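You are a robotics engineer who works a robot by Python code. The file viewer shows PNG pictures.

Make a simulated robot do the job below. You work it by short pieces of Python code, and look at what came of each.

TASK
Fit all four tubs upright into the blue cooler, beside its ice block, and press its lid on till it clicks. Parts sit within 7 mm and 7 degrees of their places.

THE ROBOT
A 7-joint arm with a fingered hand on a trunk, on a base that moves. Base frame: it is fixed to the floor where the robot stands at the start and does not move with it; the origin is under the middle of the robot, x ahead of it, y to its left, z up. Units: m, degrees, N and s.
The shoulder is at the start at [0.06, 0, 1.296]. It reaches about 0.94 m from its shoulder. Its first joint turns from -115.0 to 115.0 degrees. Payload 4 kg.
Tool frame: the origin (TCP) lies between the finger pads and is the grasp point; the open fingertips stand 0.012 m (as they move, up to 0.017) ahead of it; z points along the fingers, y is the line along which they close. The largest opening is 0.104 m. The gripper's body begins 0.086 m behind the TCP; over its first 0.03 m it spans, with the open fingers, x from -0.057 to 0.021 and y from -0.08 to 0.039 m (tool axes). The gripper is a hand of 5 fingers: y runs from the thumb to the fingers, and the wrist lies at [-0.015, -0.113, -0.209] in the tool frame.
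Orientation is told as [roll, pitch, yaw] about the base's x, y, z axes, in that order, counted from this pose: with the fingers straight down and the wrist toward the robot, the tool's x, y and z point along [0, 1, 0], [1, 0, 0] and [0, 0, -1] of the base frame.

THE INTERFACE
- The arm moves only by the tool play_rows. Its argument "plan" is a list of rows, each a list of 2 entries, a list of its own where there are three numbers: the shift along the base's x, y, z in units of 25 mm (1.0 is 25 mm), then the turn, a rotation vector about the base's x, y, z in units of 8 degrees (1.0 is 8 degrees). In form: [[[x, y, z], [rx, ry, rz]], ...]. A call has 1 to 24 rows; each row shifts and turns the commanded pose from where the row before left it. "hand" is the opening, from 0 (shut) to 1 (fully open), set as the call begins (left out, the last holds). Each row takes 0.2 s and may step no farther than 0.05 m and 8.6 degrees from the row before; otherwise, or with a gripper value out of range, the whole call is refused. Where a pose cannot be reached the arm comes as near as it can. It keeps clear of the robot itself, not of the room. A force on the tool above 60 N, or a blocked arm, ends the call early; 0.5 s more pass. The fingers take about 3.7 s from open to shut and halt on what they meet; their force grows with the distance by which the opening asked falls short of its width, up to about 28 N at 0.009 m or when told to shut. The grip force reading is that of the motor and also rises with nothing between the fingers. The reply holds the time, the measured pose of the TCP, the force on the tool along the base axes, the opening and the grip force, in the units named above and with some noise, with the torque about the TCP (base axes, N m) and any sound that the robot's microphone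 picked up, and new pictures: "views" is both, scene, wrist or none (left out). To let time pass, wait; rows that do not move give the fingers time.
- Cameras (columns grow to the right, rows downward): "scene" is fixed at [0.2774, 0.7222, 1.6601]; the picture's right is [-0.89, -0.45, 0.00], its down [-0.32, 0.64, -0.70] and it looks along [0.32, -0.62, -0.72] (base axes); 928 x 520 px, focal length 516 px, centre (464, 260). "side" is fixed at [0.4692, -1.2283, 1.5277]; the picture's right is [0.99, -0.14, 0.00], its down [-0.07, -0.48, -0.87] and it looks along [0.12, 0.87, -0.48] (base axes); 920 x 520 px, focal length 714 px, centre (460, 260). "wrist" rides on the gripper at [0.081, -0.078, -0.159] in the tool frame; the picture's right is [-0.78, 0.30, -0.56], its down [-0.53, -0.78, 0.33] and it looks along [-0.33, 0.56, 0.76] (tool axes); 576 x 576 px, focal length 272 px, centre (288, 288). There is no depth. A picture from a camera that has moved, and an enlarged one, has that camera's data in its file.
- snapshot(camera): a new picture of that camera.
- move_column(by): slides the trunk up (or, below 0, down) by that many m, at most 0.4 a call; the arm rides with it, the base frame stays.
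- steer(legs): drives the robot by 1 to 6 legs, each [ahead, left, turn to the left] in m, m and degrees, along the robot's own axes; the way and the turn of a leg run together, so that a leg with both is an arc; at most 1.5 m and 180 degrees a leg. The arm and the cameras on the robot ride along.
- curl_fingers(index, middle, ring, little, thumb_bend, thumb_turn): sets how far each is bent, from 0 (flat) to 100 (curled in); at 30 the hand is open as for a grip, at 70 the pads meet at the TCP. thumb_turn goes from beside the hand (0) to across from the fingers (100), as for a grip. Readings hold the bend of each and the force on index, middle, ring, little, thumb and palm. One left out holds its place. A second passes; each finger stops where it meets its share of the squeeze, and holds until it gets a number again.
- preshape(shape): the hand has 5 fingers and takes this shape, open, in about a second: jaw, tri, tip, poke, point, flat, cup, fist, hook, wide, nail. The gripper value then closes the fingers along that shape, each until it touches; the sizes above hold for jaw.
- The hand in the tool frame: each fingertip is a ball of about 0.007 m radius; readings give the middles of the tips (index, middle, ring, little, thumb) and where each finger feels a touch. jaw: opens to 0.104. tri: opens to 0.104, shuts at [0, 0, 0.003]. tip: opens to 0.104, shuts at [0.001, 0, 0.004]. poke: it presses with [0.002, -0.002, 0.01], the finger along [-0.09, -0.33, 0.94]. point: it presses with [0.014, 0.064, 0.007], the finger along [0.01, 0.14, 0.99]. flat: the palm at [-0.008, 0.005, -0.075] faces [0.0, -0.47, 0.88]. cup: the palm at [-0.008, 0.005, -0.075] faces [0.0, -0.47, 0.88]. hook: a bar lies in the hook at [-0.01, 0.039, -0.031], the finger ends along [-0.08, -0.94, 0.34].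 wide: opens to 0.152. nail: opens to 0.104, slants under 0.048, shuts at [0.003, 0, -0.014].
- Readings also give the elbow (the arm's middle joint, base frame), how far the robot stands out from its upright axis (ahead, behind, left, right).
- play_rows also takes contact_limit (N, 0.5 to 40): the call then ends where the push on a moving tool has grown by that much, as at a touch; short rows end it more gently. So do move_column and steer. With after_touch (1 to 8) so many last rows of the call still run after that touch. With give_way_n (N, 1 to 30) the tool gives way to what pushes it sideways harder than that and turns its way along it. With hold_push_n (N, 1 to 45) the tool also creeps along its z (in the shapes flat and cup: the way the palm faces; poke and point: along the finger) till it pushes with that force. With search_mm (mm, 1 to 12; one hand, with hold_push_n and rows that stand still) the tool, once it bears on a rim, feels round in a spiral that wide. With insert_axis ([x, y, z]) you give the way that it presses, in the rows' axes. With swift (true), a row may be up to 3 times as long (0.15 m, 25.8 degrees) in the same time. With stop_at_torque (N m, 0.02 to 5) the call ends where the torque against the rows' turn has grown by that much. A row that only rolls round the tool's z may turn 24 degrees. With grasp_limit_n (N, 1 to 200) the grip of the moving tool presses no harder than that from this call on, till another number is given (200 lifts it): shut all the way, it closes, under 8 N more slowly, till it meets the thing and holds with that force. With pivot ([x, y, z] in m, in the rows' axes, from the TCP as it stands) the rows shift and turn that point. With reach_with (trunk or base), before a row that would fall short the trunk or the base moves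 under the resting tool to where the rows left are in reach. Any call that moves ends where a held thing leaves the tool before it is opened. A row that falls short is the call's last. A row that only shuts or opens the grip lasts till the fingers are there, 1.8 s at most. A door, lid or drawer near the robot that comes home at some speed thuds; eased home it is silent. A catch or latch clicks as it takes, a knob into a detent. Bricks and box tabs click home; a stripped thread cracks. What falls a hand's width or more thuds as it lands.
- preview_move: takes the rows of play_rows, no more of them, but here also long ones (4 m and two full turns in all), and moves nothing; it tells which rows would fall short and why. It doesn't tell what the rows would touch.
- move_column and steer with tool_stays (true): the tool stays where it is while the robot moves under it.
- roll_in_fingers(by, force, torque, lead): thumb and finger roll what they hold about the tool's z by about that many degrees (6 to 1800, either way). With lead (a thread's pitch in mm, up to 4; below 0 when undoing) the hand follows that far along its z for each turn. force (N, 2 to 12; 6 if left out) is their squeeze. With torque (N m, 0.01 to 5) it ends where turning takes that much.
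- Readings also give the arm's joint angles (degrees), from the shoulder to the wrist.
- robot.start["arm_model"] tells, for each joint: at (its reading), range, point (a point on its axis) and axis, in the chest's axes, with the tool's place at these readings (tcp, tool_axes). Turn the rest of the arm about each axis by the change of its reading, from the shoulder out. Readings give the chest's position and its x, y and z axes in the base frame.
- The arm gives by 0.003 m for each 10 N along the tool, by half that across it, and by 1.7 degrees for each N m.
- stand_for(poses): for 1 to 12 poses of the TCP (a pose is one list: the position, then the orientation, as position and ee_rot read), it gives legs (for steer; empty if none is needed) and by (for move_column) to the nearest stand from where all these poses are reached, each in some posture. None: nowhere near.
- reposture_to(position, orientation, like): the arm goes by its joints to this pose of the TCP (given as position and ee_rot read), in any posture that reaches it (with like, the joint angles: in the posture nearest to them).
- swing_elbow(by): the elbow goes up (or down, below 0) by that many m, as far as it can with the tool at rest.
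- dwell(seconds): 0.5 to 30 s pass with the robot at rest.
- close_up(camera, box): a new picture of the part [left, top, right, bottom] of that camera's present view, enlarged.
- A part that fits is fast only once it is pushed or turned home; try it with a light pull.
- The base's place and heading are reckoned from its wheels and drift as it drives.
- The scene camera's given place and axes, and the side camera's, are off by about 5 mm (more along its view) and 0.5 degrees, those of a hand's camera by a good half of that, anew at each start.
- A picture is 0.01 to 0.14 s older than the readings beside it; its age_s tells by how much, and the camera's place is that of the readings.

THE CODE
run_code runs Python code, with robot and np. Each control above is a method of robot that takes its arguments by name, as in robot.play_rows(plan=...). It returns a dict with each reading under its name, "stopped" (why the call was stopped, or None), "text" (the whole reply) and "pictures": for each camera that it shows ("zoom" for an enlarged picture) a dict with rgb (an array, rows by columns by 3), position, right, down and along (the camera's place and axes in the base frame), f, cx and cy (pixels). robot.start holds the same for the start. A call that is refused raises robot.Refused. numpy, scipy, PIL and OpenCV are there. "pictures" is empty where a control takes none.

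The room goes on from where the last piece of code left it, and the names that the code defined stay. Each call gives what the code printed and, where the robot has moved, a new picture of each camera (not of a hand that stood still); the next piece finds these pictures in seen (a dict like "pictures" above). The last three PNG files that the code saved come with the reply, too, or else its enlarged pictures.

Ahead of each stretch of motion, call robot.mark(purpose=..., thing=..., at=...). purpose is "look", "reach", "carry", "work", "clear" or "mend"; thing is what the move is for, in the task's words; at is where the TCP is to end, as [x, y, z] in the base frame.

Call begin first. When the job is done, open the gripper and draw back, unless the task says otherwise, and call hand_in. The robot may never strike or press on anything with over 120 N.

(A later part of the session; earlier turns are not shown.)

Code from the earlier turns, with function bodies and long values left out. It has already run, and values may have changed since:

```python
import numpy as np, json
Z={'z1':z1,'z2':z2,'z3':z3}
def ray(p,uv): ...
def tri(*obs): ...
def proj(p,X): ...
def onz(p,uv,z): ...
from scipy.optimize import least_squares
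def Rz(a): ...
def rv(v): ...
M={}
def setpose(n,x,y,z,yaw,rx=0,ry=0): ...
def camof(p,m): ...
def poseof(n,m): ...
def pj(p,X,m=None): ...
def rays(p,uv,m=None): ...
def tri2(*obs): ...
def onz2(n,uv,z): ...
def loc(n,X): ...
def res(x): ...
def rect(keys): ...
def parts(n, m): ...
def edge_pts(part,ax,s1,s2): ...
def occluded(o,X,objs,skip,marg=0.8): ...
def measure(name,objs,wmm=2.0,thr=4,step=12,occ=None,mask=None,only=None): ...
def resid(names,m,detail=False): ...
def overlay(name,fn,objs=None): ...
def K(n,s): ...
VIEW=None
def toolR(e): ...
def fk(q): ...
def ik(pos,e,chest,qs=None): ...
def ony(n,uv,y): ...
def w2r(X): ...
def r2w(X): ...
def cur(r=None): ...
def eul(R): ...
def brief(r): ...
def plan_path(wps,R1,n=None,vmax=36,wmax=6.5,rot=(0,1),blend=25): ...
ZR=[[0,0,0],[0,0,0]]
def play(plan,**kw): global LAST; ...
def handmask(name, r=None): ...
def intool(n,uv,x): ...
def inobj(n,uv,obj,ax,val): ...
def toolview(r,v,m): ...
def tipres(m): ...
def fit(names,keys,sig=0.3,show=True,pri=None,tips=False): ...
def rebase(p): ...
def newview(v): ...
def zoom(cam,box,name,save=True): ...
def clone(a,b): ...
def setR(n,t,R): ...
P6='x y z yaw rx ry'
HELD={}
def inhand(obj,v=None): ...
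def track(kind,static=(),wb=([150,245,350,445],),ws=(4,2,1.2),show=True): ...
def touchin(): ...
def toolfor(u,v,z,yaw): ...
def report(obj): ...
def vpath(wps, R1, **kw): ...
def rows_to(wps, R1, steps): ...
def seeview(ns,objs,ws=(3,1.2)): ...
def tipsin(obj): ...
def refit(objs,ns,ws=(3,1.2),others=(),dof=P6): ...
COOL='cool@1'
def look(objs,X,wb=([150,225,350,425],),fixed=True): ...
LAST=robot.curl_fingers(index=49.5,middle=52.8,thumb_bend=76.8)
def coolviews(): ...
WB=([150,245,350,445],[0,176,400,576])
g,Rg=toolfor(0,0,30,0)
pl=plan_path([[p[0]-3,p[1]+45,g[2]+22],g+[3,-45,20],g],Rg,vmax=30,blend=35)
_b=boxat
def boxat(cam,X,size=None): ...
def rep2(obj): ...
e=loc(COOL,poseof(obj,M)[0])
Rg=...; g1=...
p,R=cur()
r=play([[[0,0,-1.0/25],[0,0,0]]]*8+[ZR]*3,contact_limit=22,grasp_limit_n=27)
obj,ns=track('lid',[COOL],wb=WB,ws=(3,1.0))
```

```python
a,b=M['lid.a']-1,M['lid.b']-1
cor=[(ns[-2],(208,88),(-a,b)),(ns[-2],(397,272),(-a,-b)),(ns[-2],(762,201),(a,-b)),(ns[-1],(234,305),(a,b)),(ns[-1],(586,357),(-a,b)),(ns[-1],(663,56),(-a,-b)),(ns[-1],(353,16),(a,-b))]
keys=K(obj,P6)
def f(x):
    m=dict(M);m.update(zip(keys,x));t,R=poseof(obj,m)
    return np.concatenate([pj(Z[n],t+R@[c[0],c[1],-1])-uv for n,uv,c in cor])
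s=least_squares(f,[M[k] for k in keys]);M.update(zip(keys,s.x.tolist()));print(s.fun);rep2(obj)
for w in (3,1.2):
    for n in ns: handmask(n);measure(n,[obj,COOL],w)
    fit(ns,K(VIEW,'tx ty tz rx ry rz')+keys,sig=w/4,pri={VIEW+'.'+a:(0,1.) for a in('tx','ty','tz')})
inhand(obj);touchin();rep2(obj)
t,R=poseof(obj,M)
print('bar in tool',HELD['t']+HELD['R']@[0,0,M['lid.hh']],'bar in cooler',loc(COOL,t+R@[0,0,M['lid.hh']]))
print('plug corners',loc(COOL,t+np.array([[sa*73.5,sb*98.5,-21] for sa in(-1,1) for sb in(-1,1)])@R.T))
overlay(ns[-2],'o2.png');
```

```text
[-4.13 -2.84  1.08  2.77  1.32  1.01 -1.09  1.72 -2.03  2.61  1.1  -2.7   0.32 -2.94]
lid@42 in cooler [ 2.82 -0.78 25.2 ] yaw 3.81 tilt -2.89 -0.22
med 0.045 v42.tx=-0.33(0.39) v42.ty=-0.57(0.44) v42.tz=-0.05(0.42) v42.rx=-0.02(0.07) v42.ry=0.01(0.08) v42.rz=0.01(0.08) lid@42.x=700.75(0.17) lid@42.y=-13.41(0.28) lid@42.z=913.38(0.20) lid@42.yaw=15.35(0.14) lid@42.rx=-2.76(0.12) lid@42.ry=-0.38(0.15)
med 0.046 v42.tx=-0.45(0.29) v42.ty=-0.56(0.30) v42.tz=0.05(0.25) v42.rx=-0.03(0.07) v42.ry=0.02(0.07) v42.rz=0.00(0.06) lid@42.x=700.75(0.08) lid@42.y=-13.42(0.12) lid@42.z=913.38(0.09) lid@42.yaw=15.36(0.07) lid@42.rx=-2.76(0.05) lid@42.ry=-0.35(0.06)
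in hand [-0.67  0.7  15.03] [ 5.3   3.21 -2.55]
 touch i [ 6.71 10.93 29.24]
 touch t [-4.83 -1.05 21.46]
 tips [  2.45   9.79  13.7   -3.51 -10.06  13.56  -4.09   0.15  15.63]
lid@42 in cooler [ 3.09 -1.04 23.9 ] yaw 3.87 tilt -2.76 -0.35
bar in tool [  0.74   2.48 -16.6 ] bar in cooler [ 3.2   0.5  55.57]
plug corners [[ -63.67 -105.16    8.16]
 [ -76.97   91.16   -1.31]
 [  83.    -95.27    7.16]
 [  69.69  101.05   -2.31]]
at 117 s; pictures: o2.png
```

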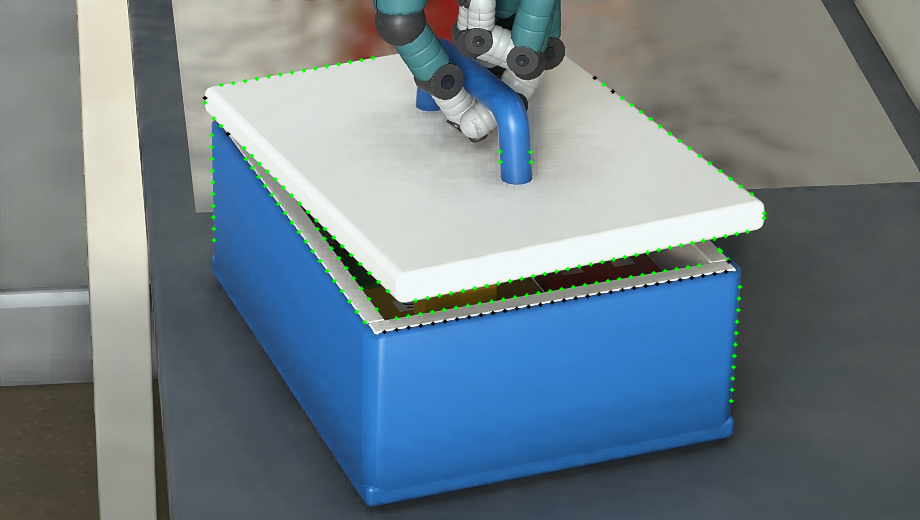

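```python
g1,Rg=toolfor(0.2,0,22.5,0)
robot.mark(purpose='mend',thing="cooler's lid",at=(w2r(toolfor(0,0,14,0)[0])/1000).round(4).tolist())
r=play(rows_to([g1],Rg,[4])+[ZR],contact_limit=6)
obj,ns=track('lid',[COOL],wb=WB,ws=(7,4,2,1.0));touchin();rep2(obj)
```

```text
t 118.8 stop None world [696.14 -12.43 927.5 ] [ 2.4 -3.   6.7] F [0.0, -0.8, -1.6] T [0.02, 0.03, 0.03] open 0.0001 grip 27.4 ff [8.5, 0.8, 0.0, 0.0, 0.0, 0.0]
  tips [0.0065, 0.0048, 0.0037] [-0.0094, 0.0002, 0.0018] [0.0002, -0.002, 0.0002] q [58.4, 78.4, 44.9, 125.6, 12.2, -41.3, -71.7] chest [0.2463, -0.002, 1.2971]
   {'touch': [[0.0084, 0.0095, -0.0126], [-0.0092, 0.0115, -0.0111], None, None, None], "joints allow a turn about the tool's z of": [150.0, -220.0]}
med 0.045 v43.tx=0.23(0.28) v43.ty=0.07(0.28) v43.tz=-0.42(0.23) v43.rx=0.02(0.06) v43.ry=-0.01(0.07) v43.rz=-0.07(0.06) lid@43.x=698.87(0.07) lid@43.y=-11.67(0.09) lid@43.z=912.32(0.07) lid@43.yaw=14.56(0.05) lid@43.rx=1.00(0.04) lid@43.ry=-0.05(0.06)
in hand [-0.16  1.85 14.88] [ 7.88  2.84 -1.43]
 touch i [ 7.29  6.94 28.03]
 touch m [  6.96 -10.74  26.19]
 tips [ 3.24  5.99 11.47 -3.57 -9.16 12.75 -4.53  0.62 14.48]
lid@43 in cooler [ 1.59  1.05 22.84] yaw 3.07 tilt 1.0 -0.05
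at 119 s; pictures: scene, wrist, side, o1.png, o2.png, o3.png
```

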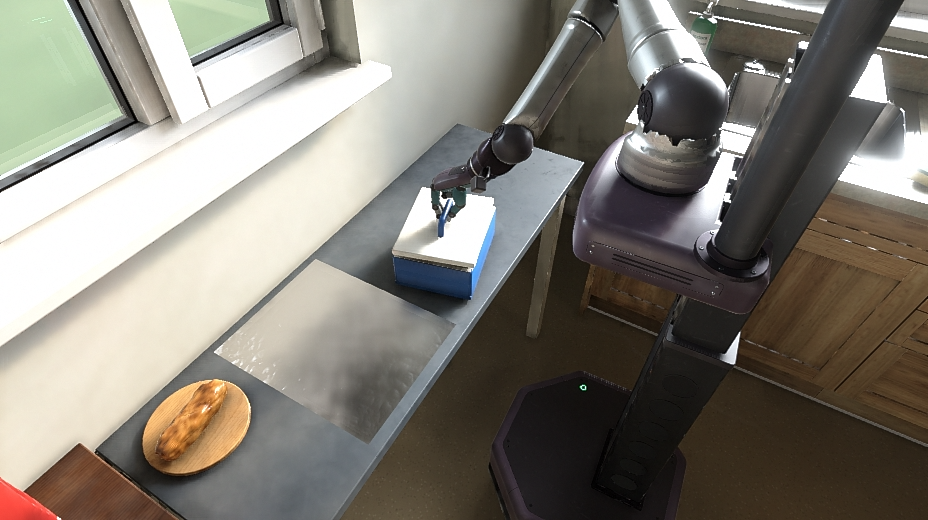

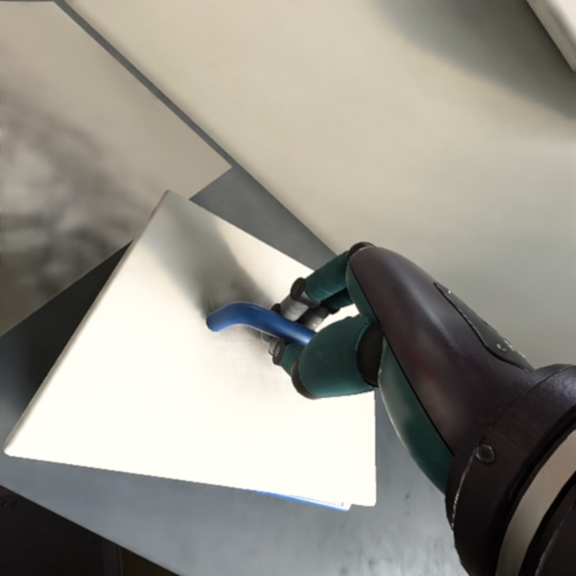

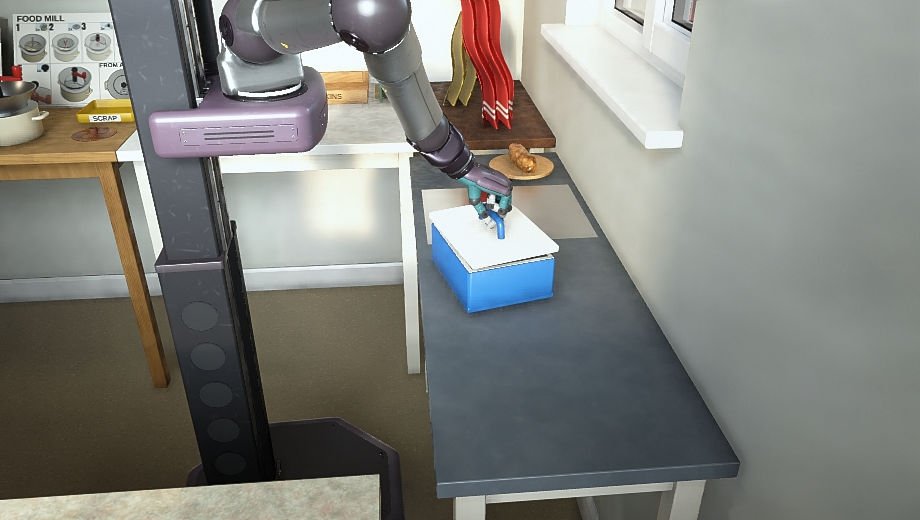

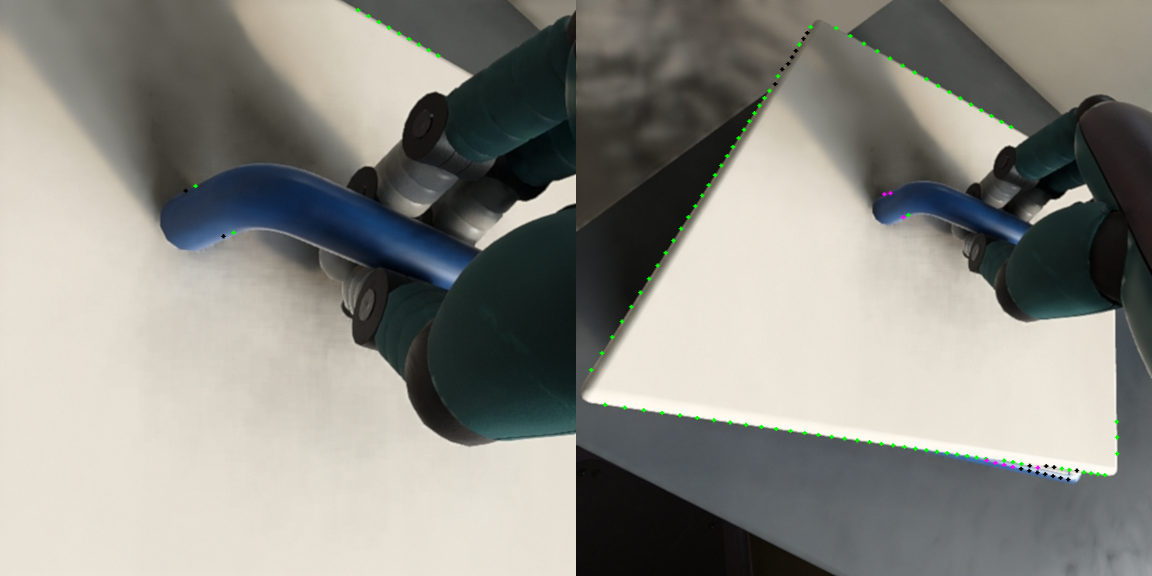

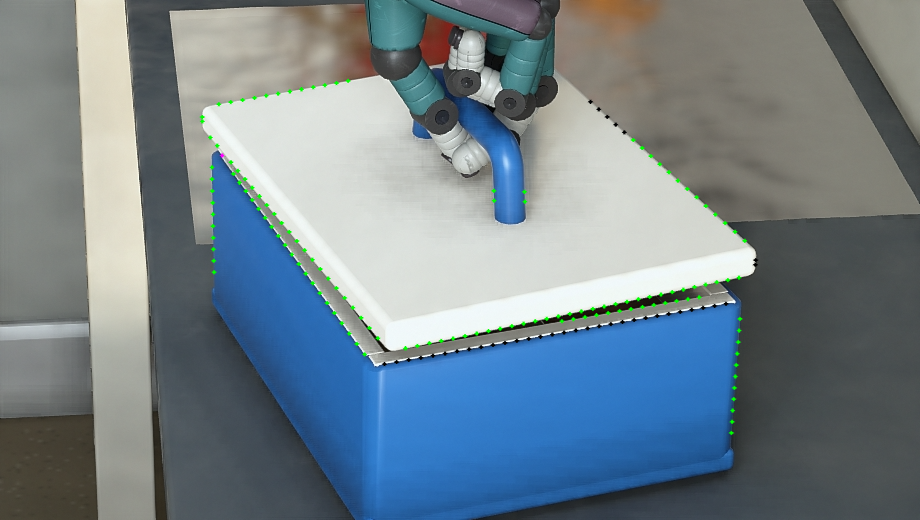

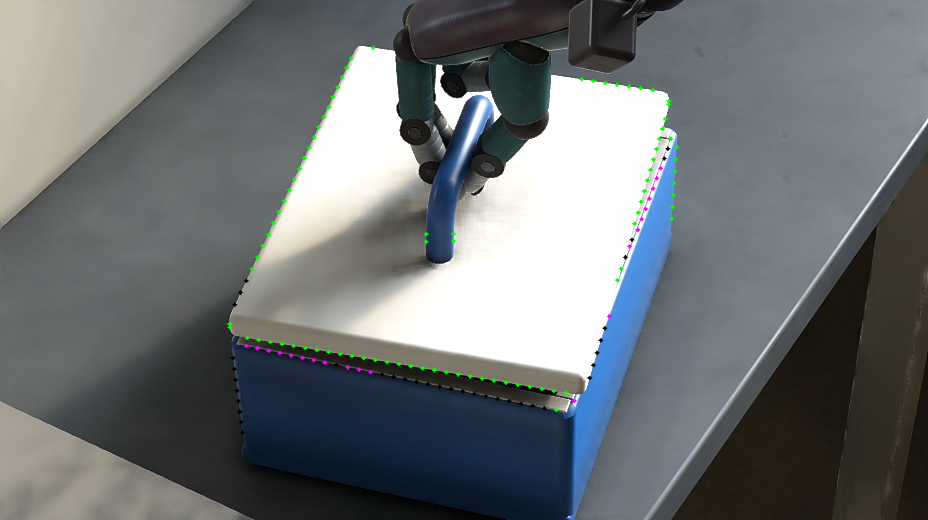

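```python
g1,Rg=toolfor(0,0,23,0)
r=play(rows_to([g1],Rg,[4])+[ZR],contact_limit=6)
obj,ns=track('lid',[COOL],wb=WB,ws=(6,3,1.0));touchin();rep2(obj)
```

```text
t 120.5 stop None world [693.74 -11.14 926.8 ] [ 1.5 -3.3  3.5] F [0.9, -0.1, -3.0] T [0.03, 0.04, 0.02] open 0.0001 grip 27.1 ff [10.6, 0.1, 0.1, 0.1, 0.0, 0.1]
  tips [0.0044, 0.0062, 0.0039] [-0.009, -0.0013, 0.0026] [0.0002, -0.002, 0.0002] q [57.4, 79.1, 45.1, 126.4, 13.2, -45.9, -70.2] chest [0.2463, -0.002, 1.2971]
   {'touch': [[0.0037, 0.0108, -0.0133], None, None, None, None], "joints allow a turn about the tool's z of": [150.0, -230.0]}
med 0.169 v44.tx=-1.44(0.35) v44.ty=-0.51(0.34) v44.tz=-0.12(0.40) v44.rx=-0.00(0.07) v44.ry=0.03(0.08) v44.rz=-0.01(0.08) lid@44.x=693.27(0.12) lid@44.y=-8.82(0.21) lid@44.z=912.48(0.16) lid@44.yaw=8.04(0.13) lid@44.rx=1.33(0.08) lid@44.ry=-1.90(0.17)
in hand [ 2.42  0.43 14.27] [ 4.5   1.29 -0.28]
 touch i [ 9.81  0.38 27.81]
 tips [  5.67   1.49  10.51  -2.88 -11.29  11.58  -2.92  -2.07  14.  ]
lid@44 in cooler [-3.33  4.96 23.  ] yaw -3.45 tilt 1.33 -1.9
at 120 s; pictures: scene, wrist, side, o1.png, o2.png, o3.png
```

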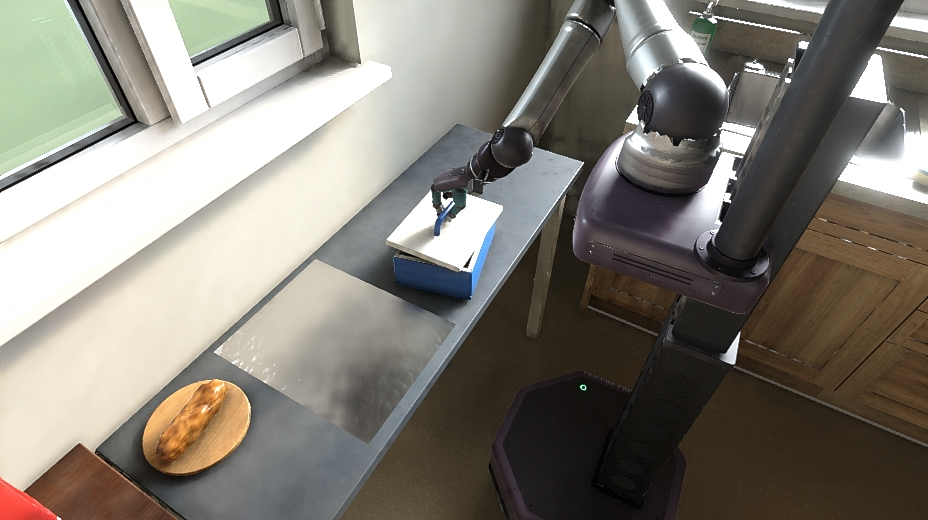

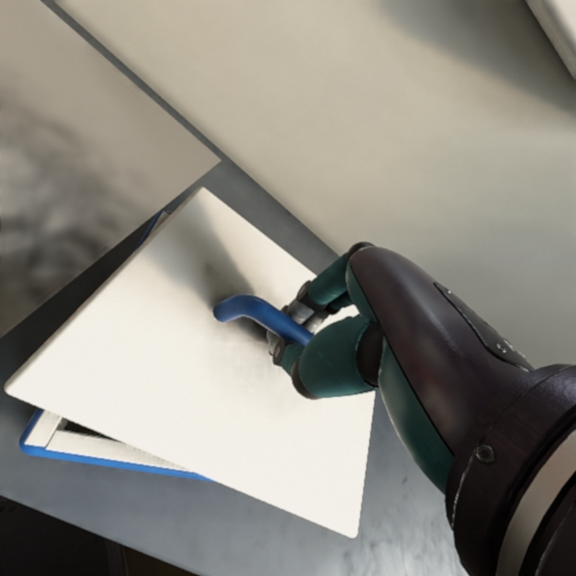

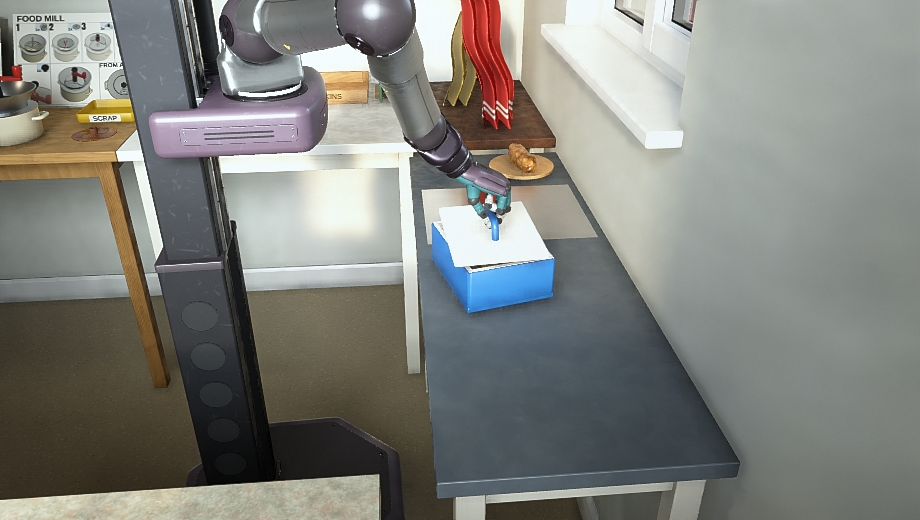

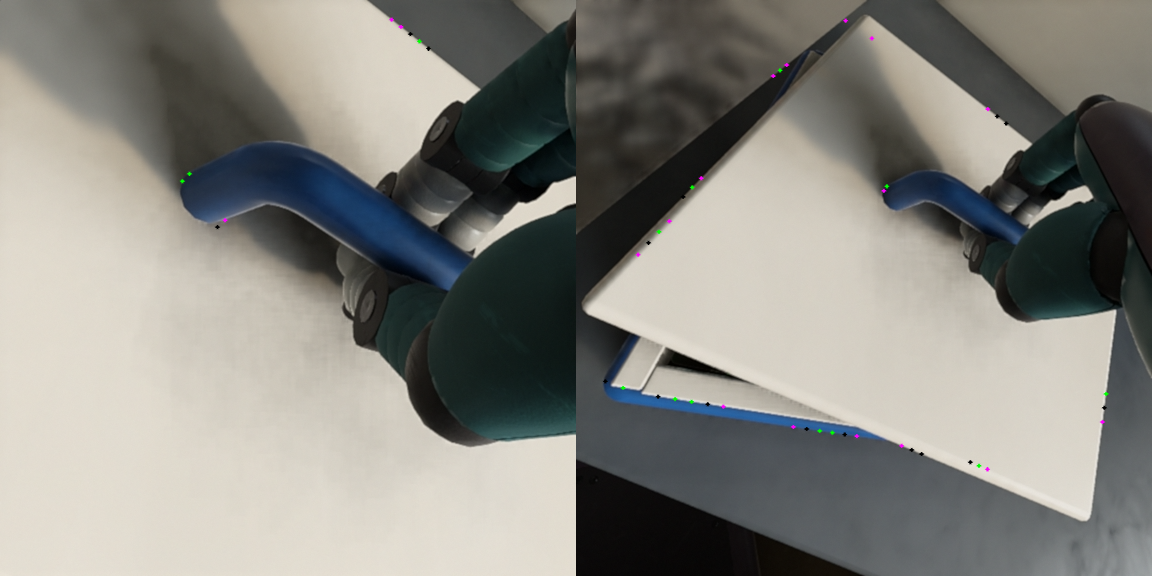

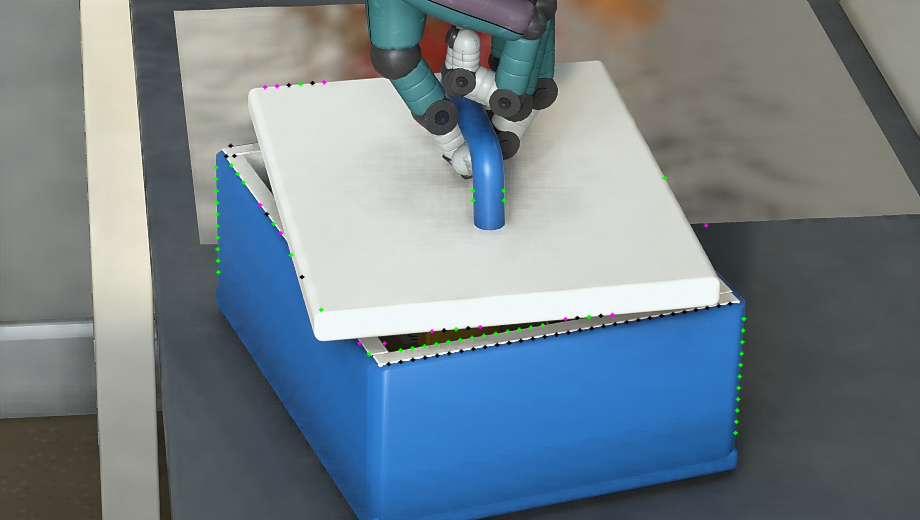

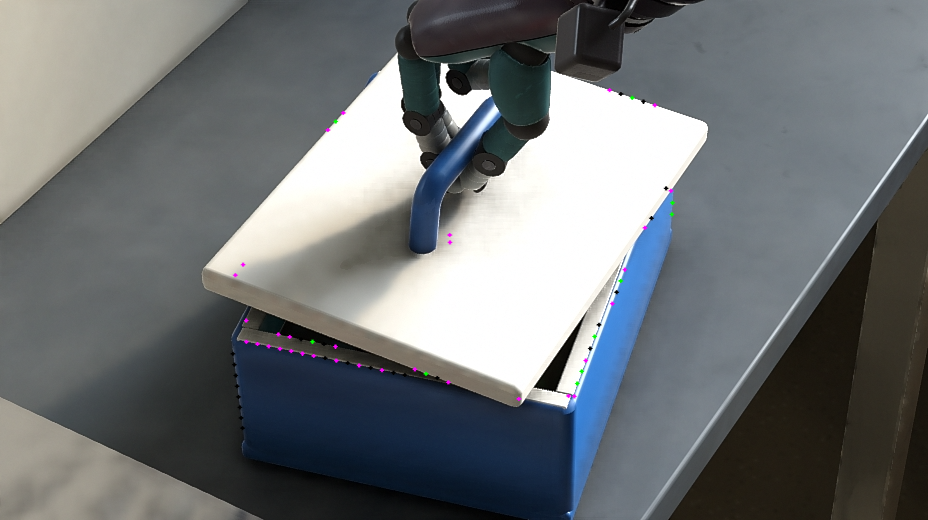

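```python
def cornerfit(obj,ns,cor):
    keys=K(obj,P6)
    def f(x):
        m=dict(M);m.update(zip(keys,x));t,R=poseof(obj,m)
        return np.concatenate([pj(Z[n],t+R@[c[0],c[1],-1])-uv for n,uv,c in cor])
    s=least_squares(f,[M[k] for k in keys]);M.update(zip(keys,s.x.tolist()));print(s.fun)
    for k in K(VIEW,'tx ty tz rx ry rz'):M[k]=0.
    for w in (3,1.2):
        for n in ns: handmask(n);measure(n,[obj,COOL],w)
        fit(ns,K(VIEW,'tx ty tz rx ry rz')+keys,sig=w/4,pri={VIEW+'.'+a:(0,1.) for a in('tx','ty','tz')})
    inhand(obj);touchin();rep2(obj)
cornerfit(obj,ns,[(ns[-2],(250,90),(-a,b)),(ns[-2],(600,61),(a,b)),(ns[-2],(316,315),(-a,-b)),(ns[-2],(718,279),(a,-b)),(ns[-1],(203,268),(a,b)),(ns[-1],(521,391),(-a,b)),(ns[-1],(707,123),(-a,-b))])
print('bar in tool',HELD['t']+HELD['R']@[0,0,M['lid.hh']])
overlay(ns[-2],'o2.png');
```

```text
[-1.68 -0.27  0.55 -1.08 -0.64  1.88  0.76 -0.   -0.43  1.48 -2.36  0.29  1.82 -2.39]
med 0.091 v44.tx=0.79(0.37) v44.ty=-0.76(0.40) v44.tz=-0.04(0.39) v44.rx=-0.02(0.07) v44.ry=-0.01(0.07) v44.rz=0.03(0.07) lid@44.x=697.69(0.16) lid@44.y=-13.22(0.24) lid@44.z=911.79(0.20) lid@44.yaw=0.81(0.12) lid@44.rx=0.82(0.11) lid@44.ry=-1.09(0.16)
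med 0.04 v44.tx=1.20(0.27) v44.ty=-1.15(0.29) v44.tz=-0.30(0.23) v44.rx=-0.03(0.07) v44.ry=0.00(0.07) v44.rz=0.03(0.06) lid@44.x=697.83(0.07) lid@44.y=-13.33(0.10) lid@44.z=911.74(0.08) lid@44.yaw=0.81(0.05) lid@44.rx=0.79(0.05) lid@44.ry=-1.08(0.07)
in hand [-1.57  1.94 14.88] [-2.76  2.16 -0.75]
 touch i [ 7.54  5.27 28.56]
 tips [ 3.55  6.   11.21 -3.33 -7.76 12.05 -4.57  1.36 14.55]
lid@44 in cooler [ 0.25 -0.36 22.26] yaw -10.68 tilt 0.79 -1.08
bar in tool [ -1.16   3.14 -16.8 ]
at 120 s; pictures: o2.png
```

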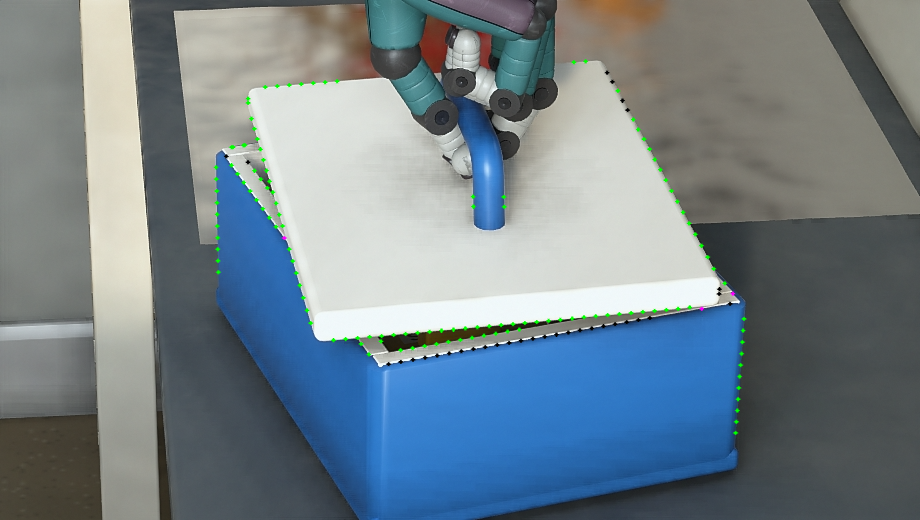

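```python
r=play([[[0,0,-1.5/25],[0,0,0]]]+[ZR]*5,hand=0.26,grasp_limit_n=16)
obj,ns=track('lid',[COOL],wb=WB,ws=(7,4,2,1.0));touchin();rep2(obj)
```

```text
t 122.0 stop None world [694.25 -13.74 924.3 ] [ 1.4 -3.4  3.5] F [-0.3, -0.1, -0.2] T [0.0, 0.0, 0.0] open 0.0251 grip 0.1 ff [0.0, 0.0, 0.0, 0.0, 0.0, 0.0]
  tips [0.0078, 0.0207, 0.0036] [-0.0097, 0.0205, 0.0045] [-0.0002, -0.0208, 0.0032] q [57.3, 79.4, 44.9, 126.2, 12.9, -46.0, -70.2] chest [0.2462, -0.002, 1.2971]
   {'mean force': [0.19, 0.06, -0.38], "joints allow a turn about the tool's z of": [150.0, -230.0]}
med 0.037 v45.tx=0.84(0.22) v45.ty=0.68(0.26) v45.tz=0.50(0.19) v45.rx=-0.04(0.06) v45.ry=0.02(0.06) v45.rz=0.04(0.05) lid@45.x=696.84(0.06) lid@45.y=-13.38(0.09) lid@45.z=909.10(0.07) lid@45.yaw=1.33(0.05) lid@45.rx=0.03(0.04) lid@45.ry=-0.02(0.06)
in hand [-0.76  0.8  15.78] [-2.22  3.35 -1.33]
 tips [ 18.81   9.01  13.52  19.36  -8.46  12.2  -22.29  -0.59  11.3 ]
lid@45 in cooler [-0.73 -0.21 19.62] yaw -10.16 tilt 0.03 -0.02
at 122 s; pictures: scene, wrist, side, o1.png, o2.png, o3.png
```

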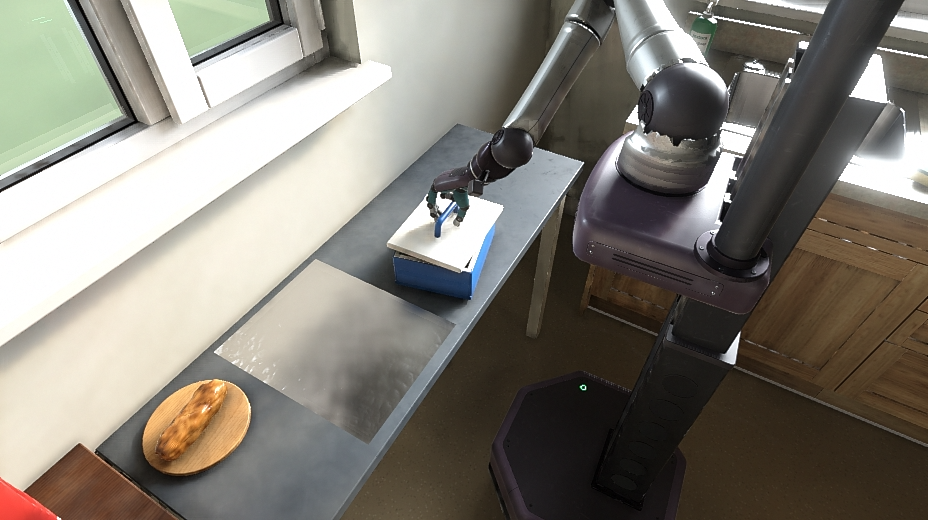

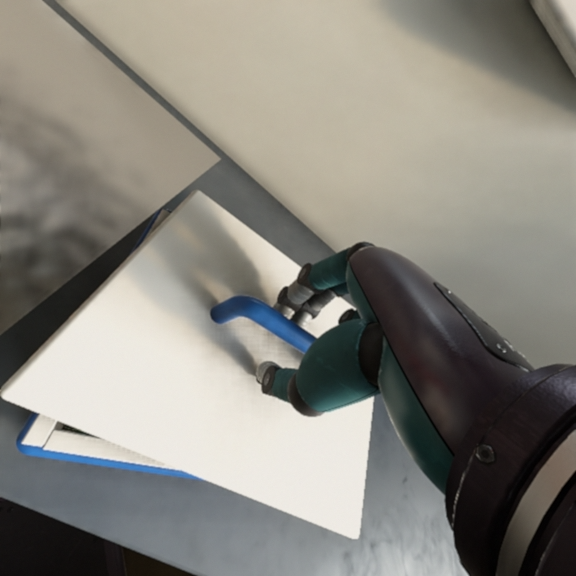

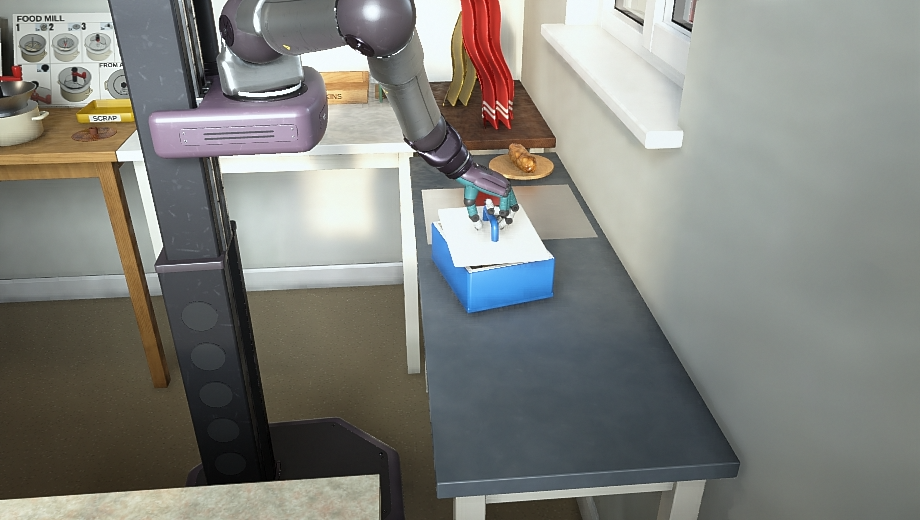

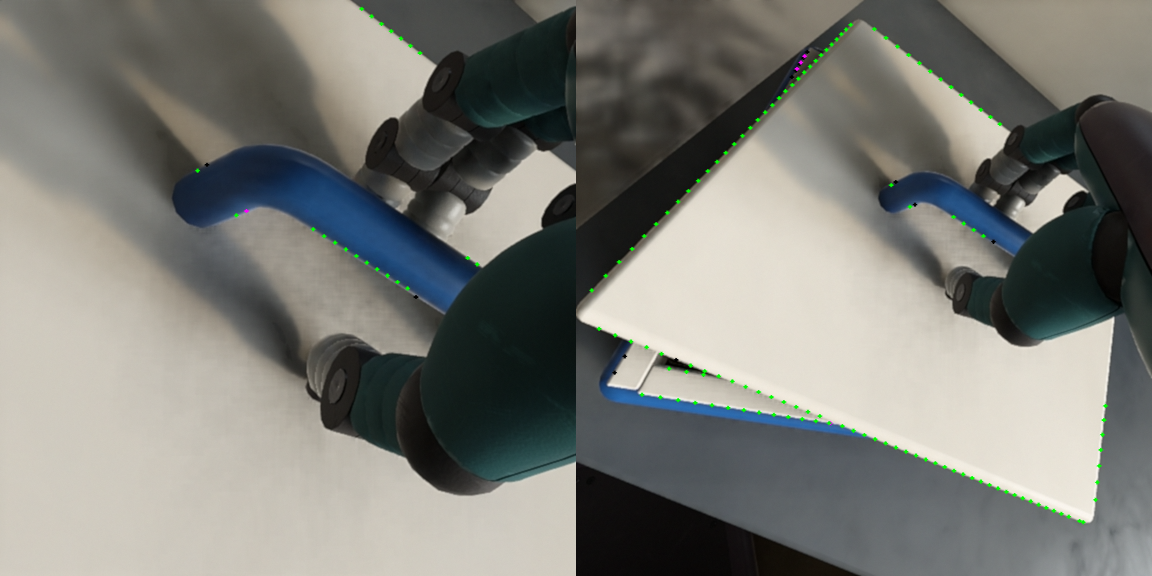

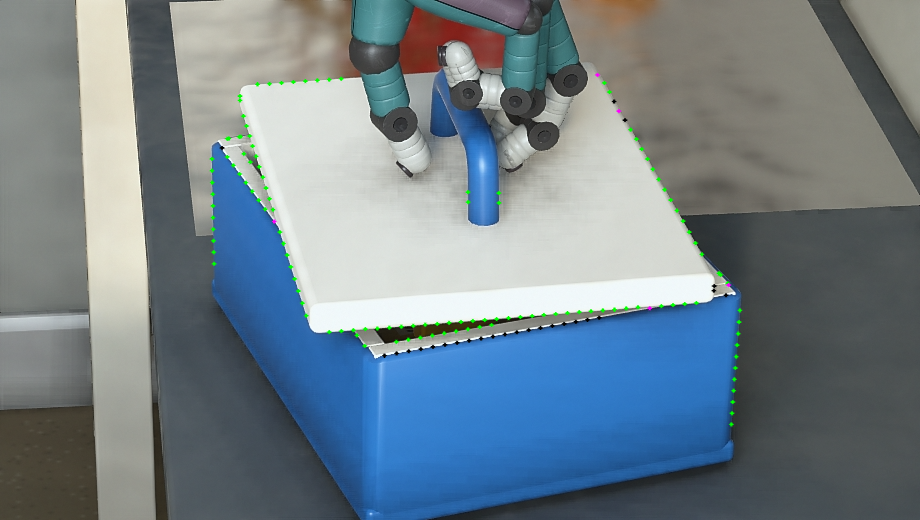

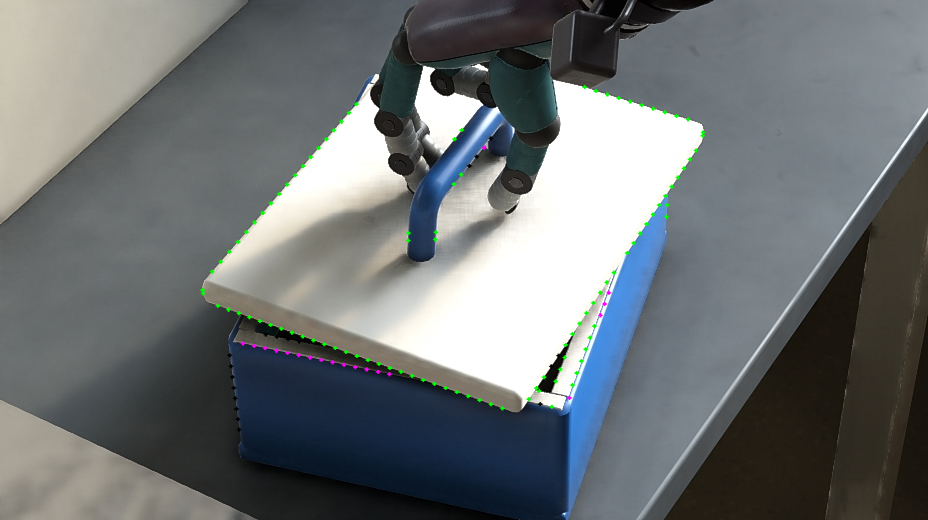

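```python
LID=obj;t,Rl=poseof(LID,M);bar=t+[0,0,M['lid.hh']]
Rg=toolR([0,-2.5,M[LID+'.yaw']]);g=bar-Rg@[0,-1.5,2.0]
r=play(rows_to([g],Rg,[4]),contact_limit=5)
look([LID],bar,wb=WB,fixed=False)
tv,Rv=toolview(LAST,VIEW,M);err=tv-g;print(err)
if r['stopped'] is None and np.abs(err).max()<3:
    r=play([[(-err*.7/25).tolist(),[0,0,0]]]+[ZR]*5,hand=0,grasp_limit_n=16)
    tv,Rv=toolview(LAST,VIEW,M);HELD['t']=(t-tv)@Rv;HELD['R']=Rv.T@Rl
    obj,ns=track('lid',[COOL],wb=WB,ws=(4,2,1.0));touchin();rep2(obj)
```

```text
t 123.4 stop None world [697.74 -12.93 943.4 ] [ 0.  -2.3  1.3] F [-0.3, 0.1, -1.0] T [-0.02, -0.01, 0.03] open 0.0249 grip 0.2 ff [0.0, 0.0, 0.1, 0.1, 0.0, 0.0]
  tips [0.0095, 0.0202, 0.0039] [-0.0097, 0.0205, 0.0045] [-0.0002, -0.0208, 0.0032] q [55.5, 75.8, 47.1, 127.6, 19.6, -48.2, -70.5] chest [0.2457, -0.0022, 1.2974]
   {"joints allow a turn about the tool's z of": [170.0, -230.0]}
med 0.034 v46.tx=-0.30(0.22) v46.ty=-0.29(0.28) v46.tz=-0.29(0.22) v46.rx=-0.01(0.06) v46.ry=-0.06(0.06) v46.rz=-0.00(0.06)
tips in lid@45 [ 21.13   9.61  31.03  21.44  -9.59  30.46 -19.87  -0.07  30.07]
[-0.65  0.09  0.34]
t 125.6 stop None world [697.75 -14.33 942.3 ] [-0.  -2.4  1.2] F [-0.1, -0.3, 0.1] T [0.0, 0.03, -0.06] open 0.0062 grip 16.3 ff [8.4, 6.8, 0.0, 0.1, 15.5, 0.1]
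  tips [0.0089, 0.0108, 0.0049] [-0.0071, 0.0104, 0.0047] [-0.0006, -0.0118, 0.0035] q [55.5, 75.9, 47.0, 127.4, 19.5, -48.1, -70.5] chest [0.2458, -0.0023, 1.2974]
   {'mean force': [-0.3, 0.01, 0.14], 'touch': [[0.0092, 0.0064, 0.0038], [-0.0078, 0.0073, 0.003], None, None, [0.0002, -0.0077, 0.0037]], "joints allow a turn about the tool's z of": [170.0, -230.0]}
med 0.036 v47.tx=0.64(0.24) v47.ty=0.64(0.28) v47.tz=0.26(0.20) v47.rx=-0.01(0.06) v47.ry=-0.01(0.06) v47.rz=0.04(0.06) lid@47.x=697.96(0.06) lid@47.y=-13.50(0.09) lid@47.z=909.10(0.07) lid@47.yaw=1.92(0.05) lid@47.rx=0.03(0.04) lid@47.ry=0.02(0.06)
in hand [ 0.16 -1.92 33.44] [0.68 2.43 0.04]
 touch i [ 7.16  8.97 29.96]
 touch m [ 7.83 -8.03 30.81]
 touch t [-7.04  0.14 29.47]
 tips [ 11.6    8.62  29.04  11.    -7.37  29.24 -11.15  -0.61  29.49]
lid@47 in cooler [ 0.34 -0.55 19.62] yaw -9.57 tilt 0.03 0.02
at 126 s; pictures: scene, wrist, side, o1.png, o2.png, o3.png
```

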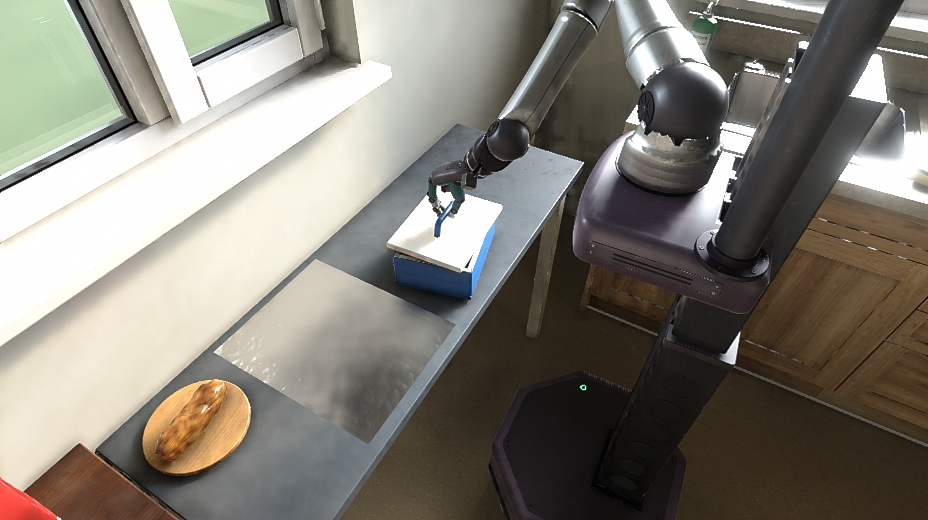

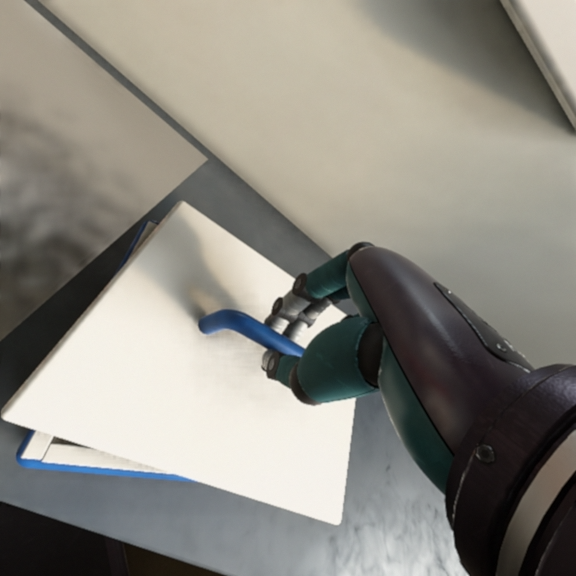

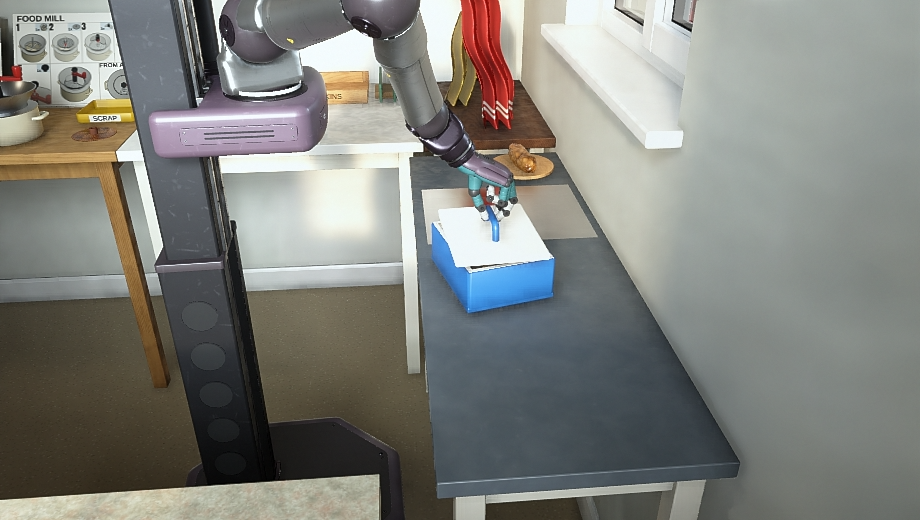

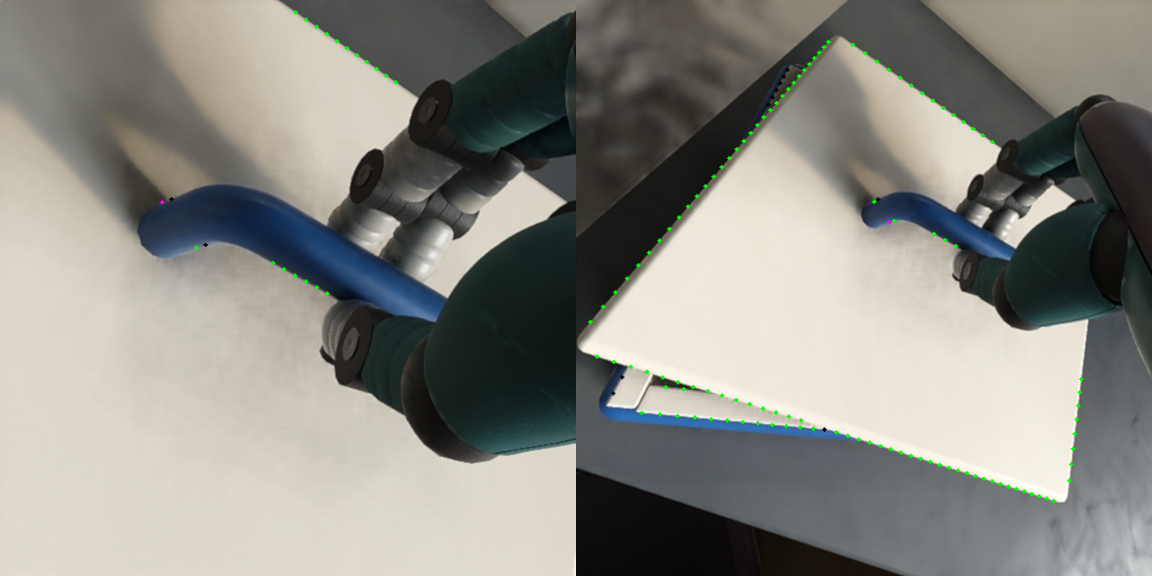

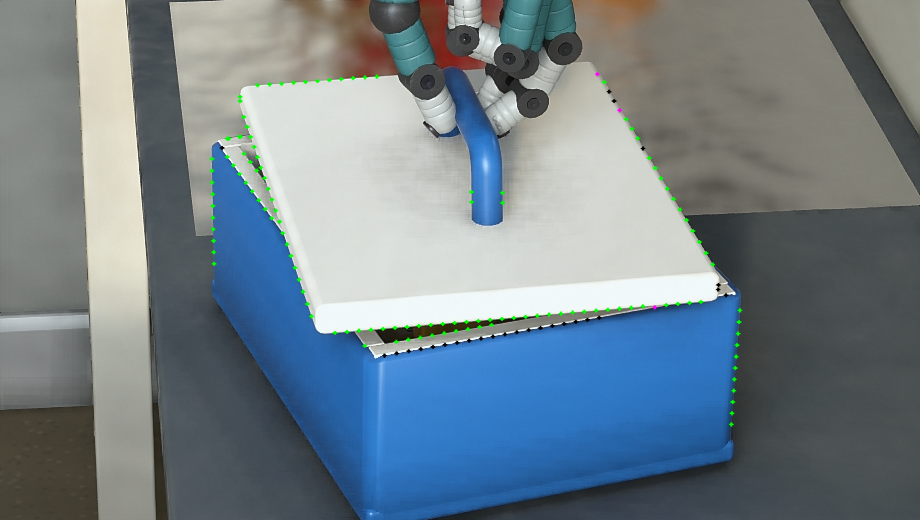

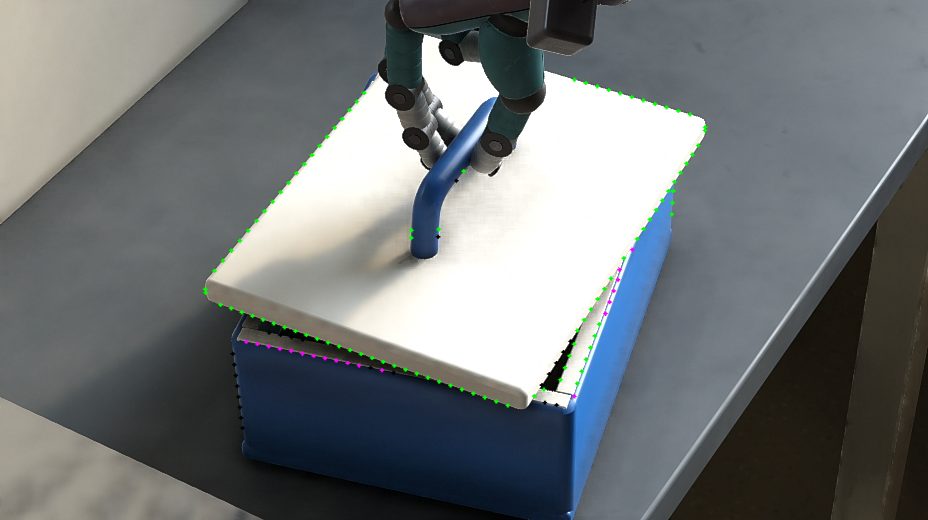

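```python
g1,Rg=toolfor(0,0,24.5,0)
pl=rows_to([g1-[0,0,5]],Rg,[5]);pl=[[[0,0,0.1],[0,0,0]]]*2+pl+[ZR]
r=play(pl)
obj,ns=track('lid',[COOL],wb=WB,ws=(6,3,1.0));touchin();rep2(obj)
```

```text
t 127.5 stop None world [697.04 -13.13 947.5 ] [-0.  -2.  10.8] F [0.8, 0.2, -1.8] T [-0.01, 0.02, 0.0] open 0.0063 grip 15.8 ff [8.1, 7.2, 0.1, 0.0, 15.5, 0.0]
  tips [0.0092, 0.0103, 0.0047] [-0.0071, 0.0104, 0.0047] [0.0004, -0.013, 0.0031] q [57.2, 72.8, 46.3, 126.8, 17.2, -38.0, -75.9] chest [0.2465, -0.0014, 1.2959]
   {'touch': [[0.0088, 0.0064, 0.0036], [-0.0076, 0.008, 0.0022], None, None, [0.0005, -0.0081, 0.0028]], "joints allow a turn about the tool's z of": [190.0, -220.0]}
med 0.037 v48.tx=0.95(0.25) v48.ty=0.28(0.29) v48.tz=0.16(0.22) v48.rx=-0.01(0.06) v48.ry=-0.05(0.06) v48.rz=-0.02(0.06) lid@48.x=697.09(0.07) lid@48.y=-13.38(0.09) lid@48.z=914.21(0.07) lid@48.yaw=12.75(0.05) lid@48.rx=-0.68(0.04) lid@48.ry=0.73(0.05)
in hand [-0.25 -2.27 33.48] [ 1.99  2.89 -0.51]
 touch i [ 7.45  8.52 30.36]
 touch m [ 8.41 -7.93 31.69]
 touch t [-7.35  0.73 30.35]
 tips [ 11.41   8.8   29.46  10.95  -7.5   29.32 -12.23   0.8   29.8 ]
lid@48 in cooler [-0.49 -0.27 24.73] yaw 1.26 tilt -0.68 0.73
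at 128 s; pictures: scene, wrist, side, o1.png, o2.png, o3.png
```

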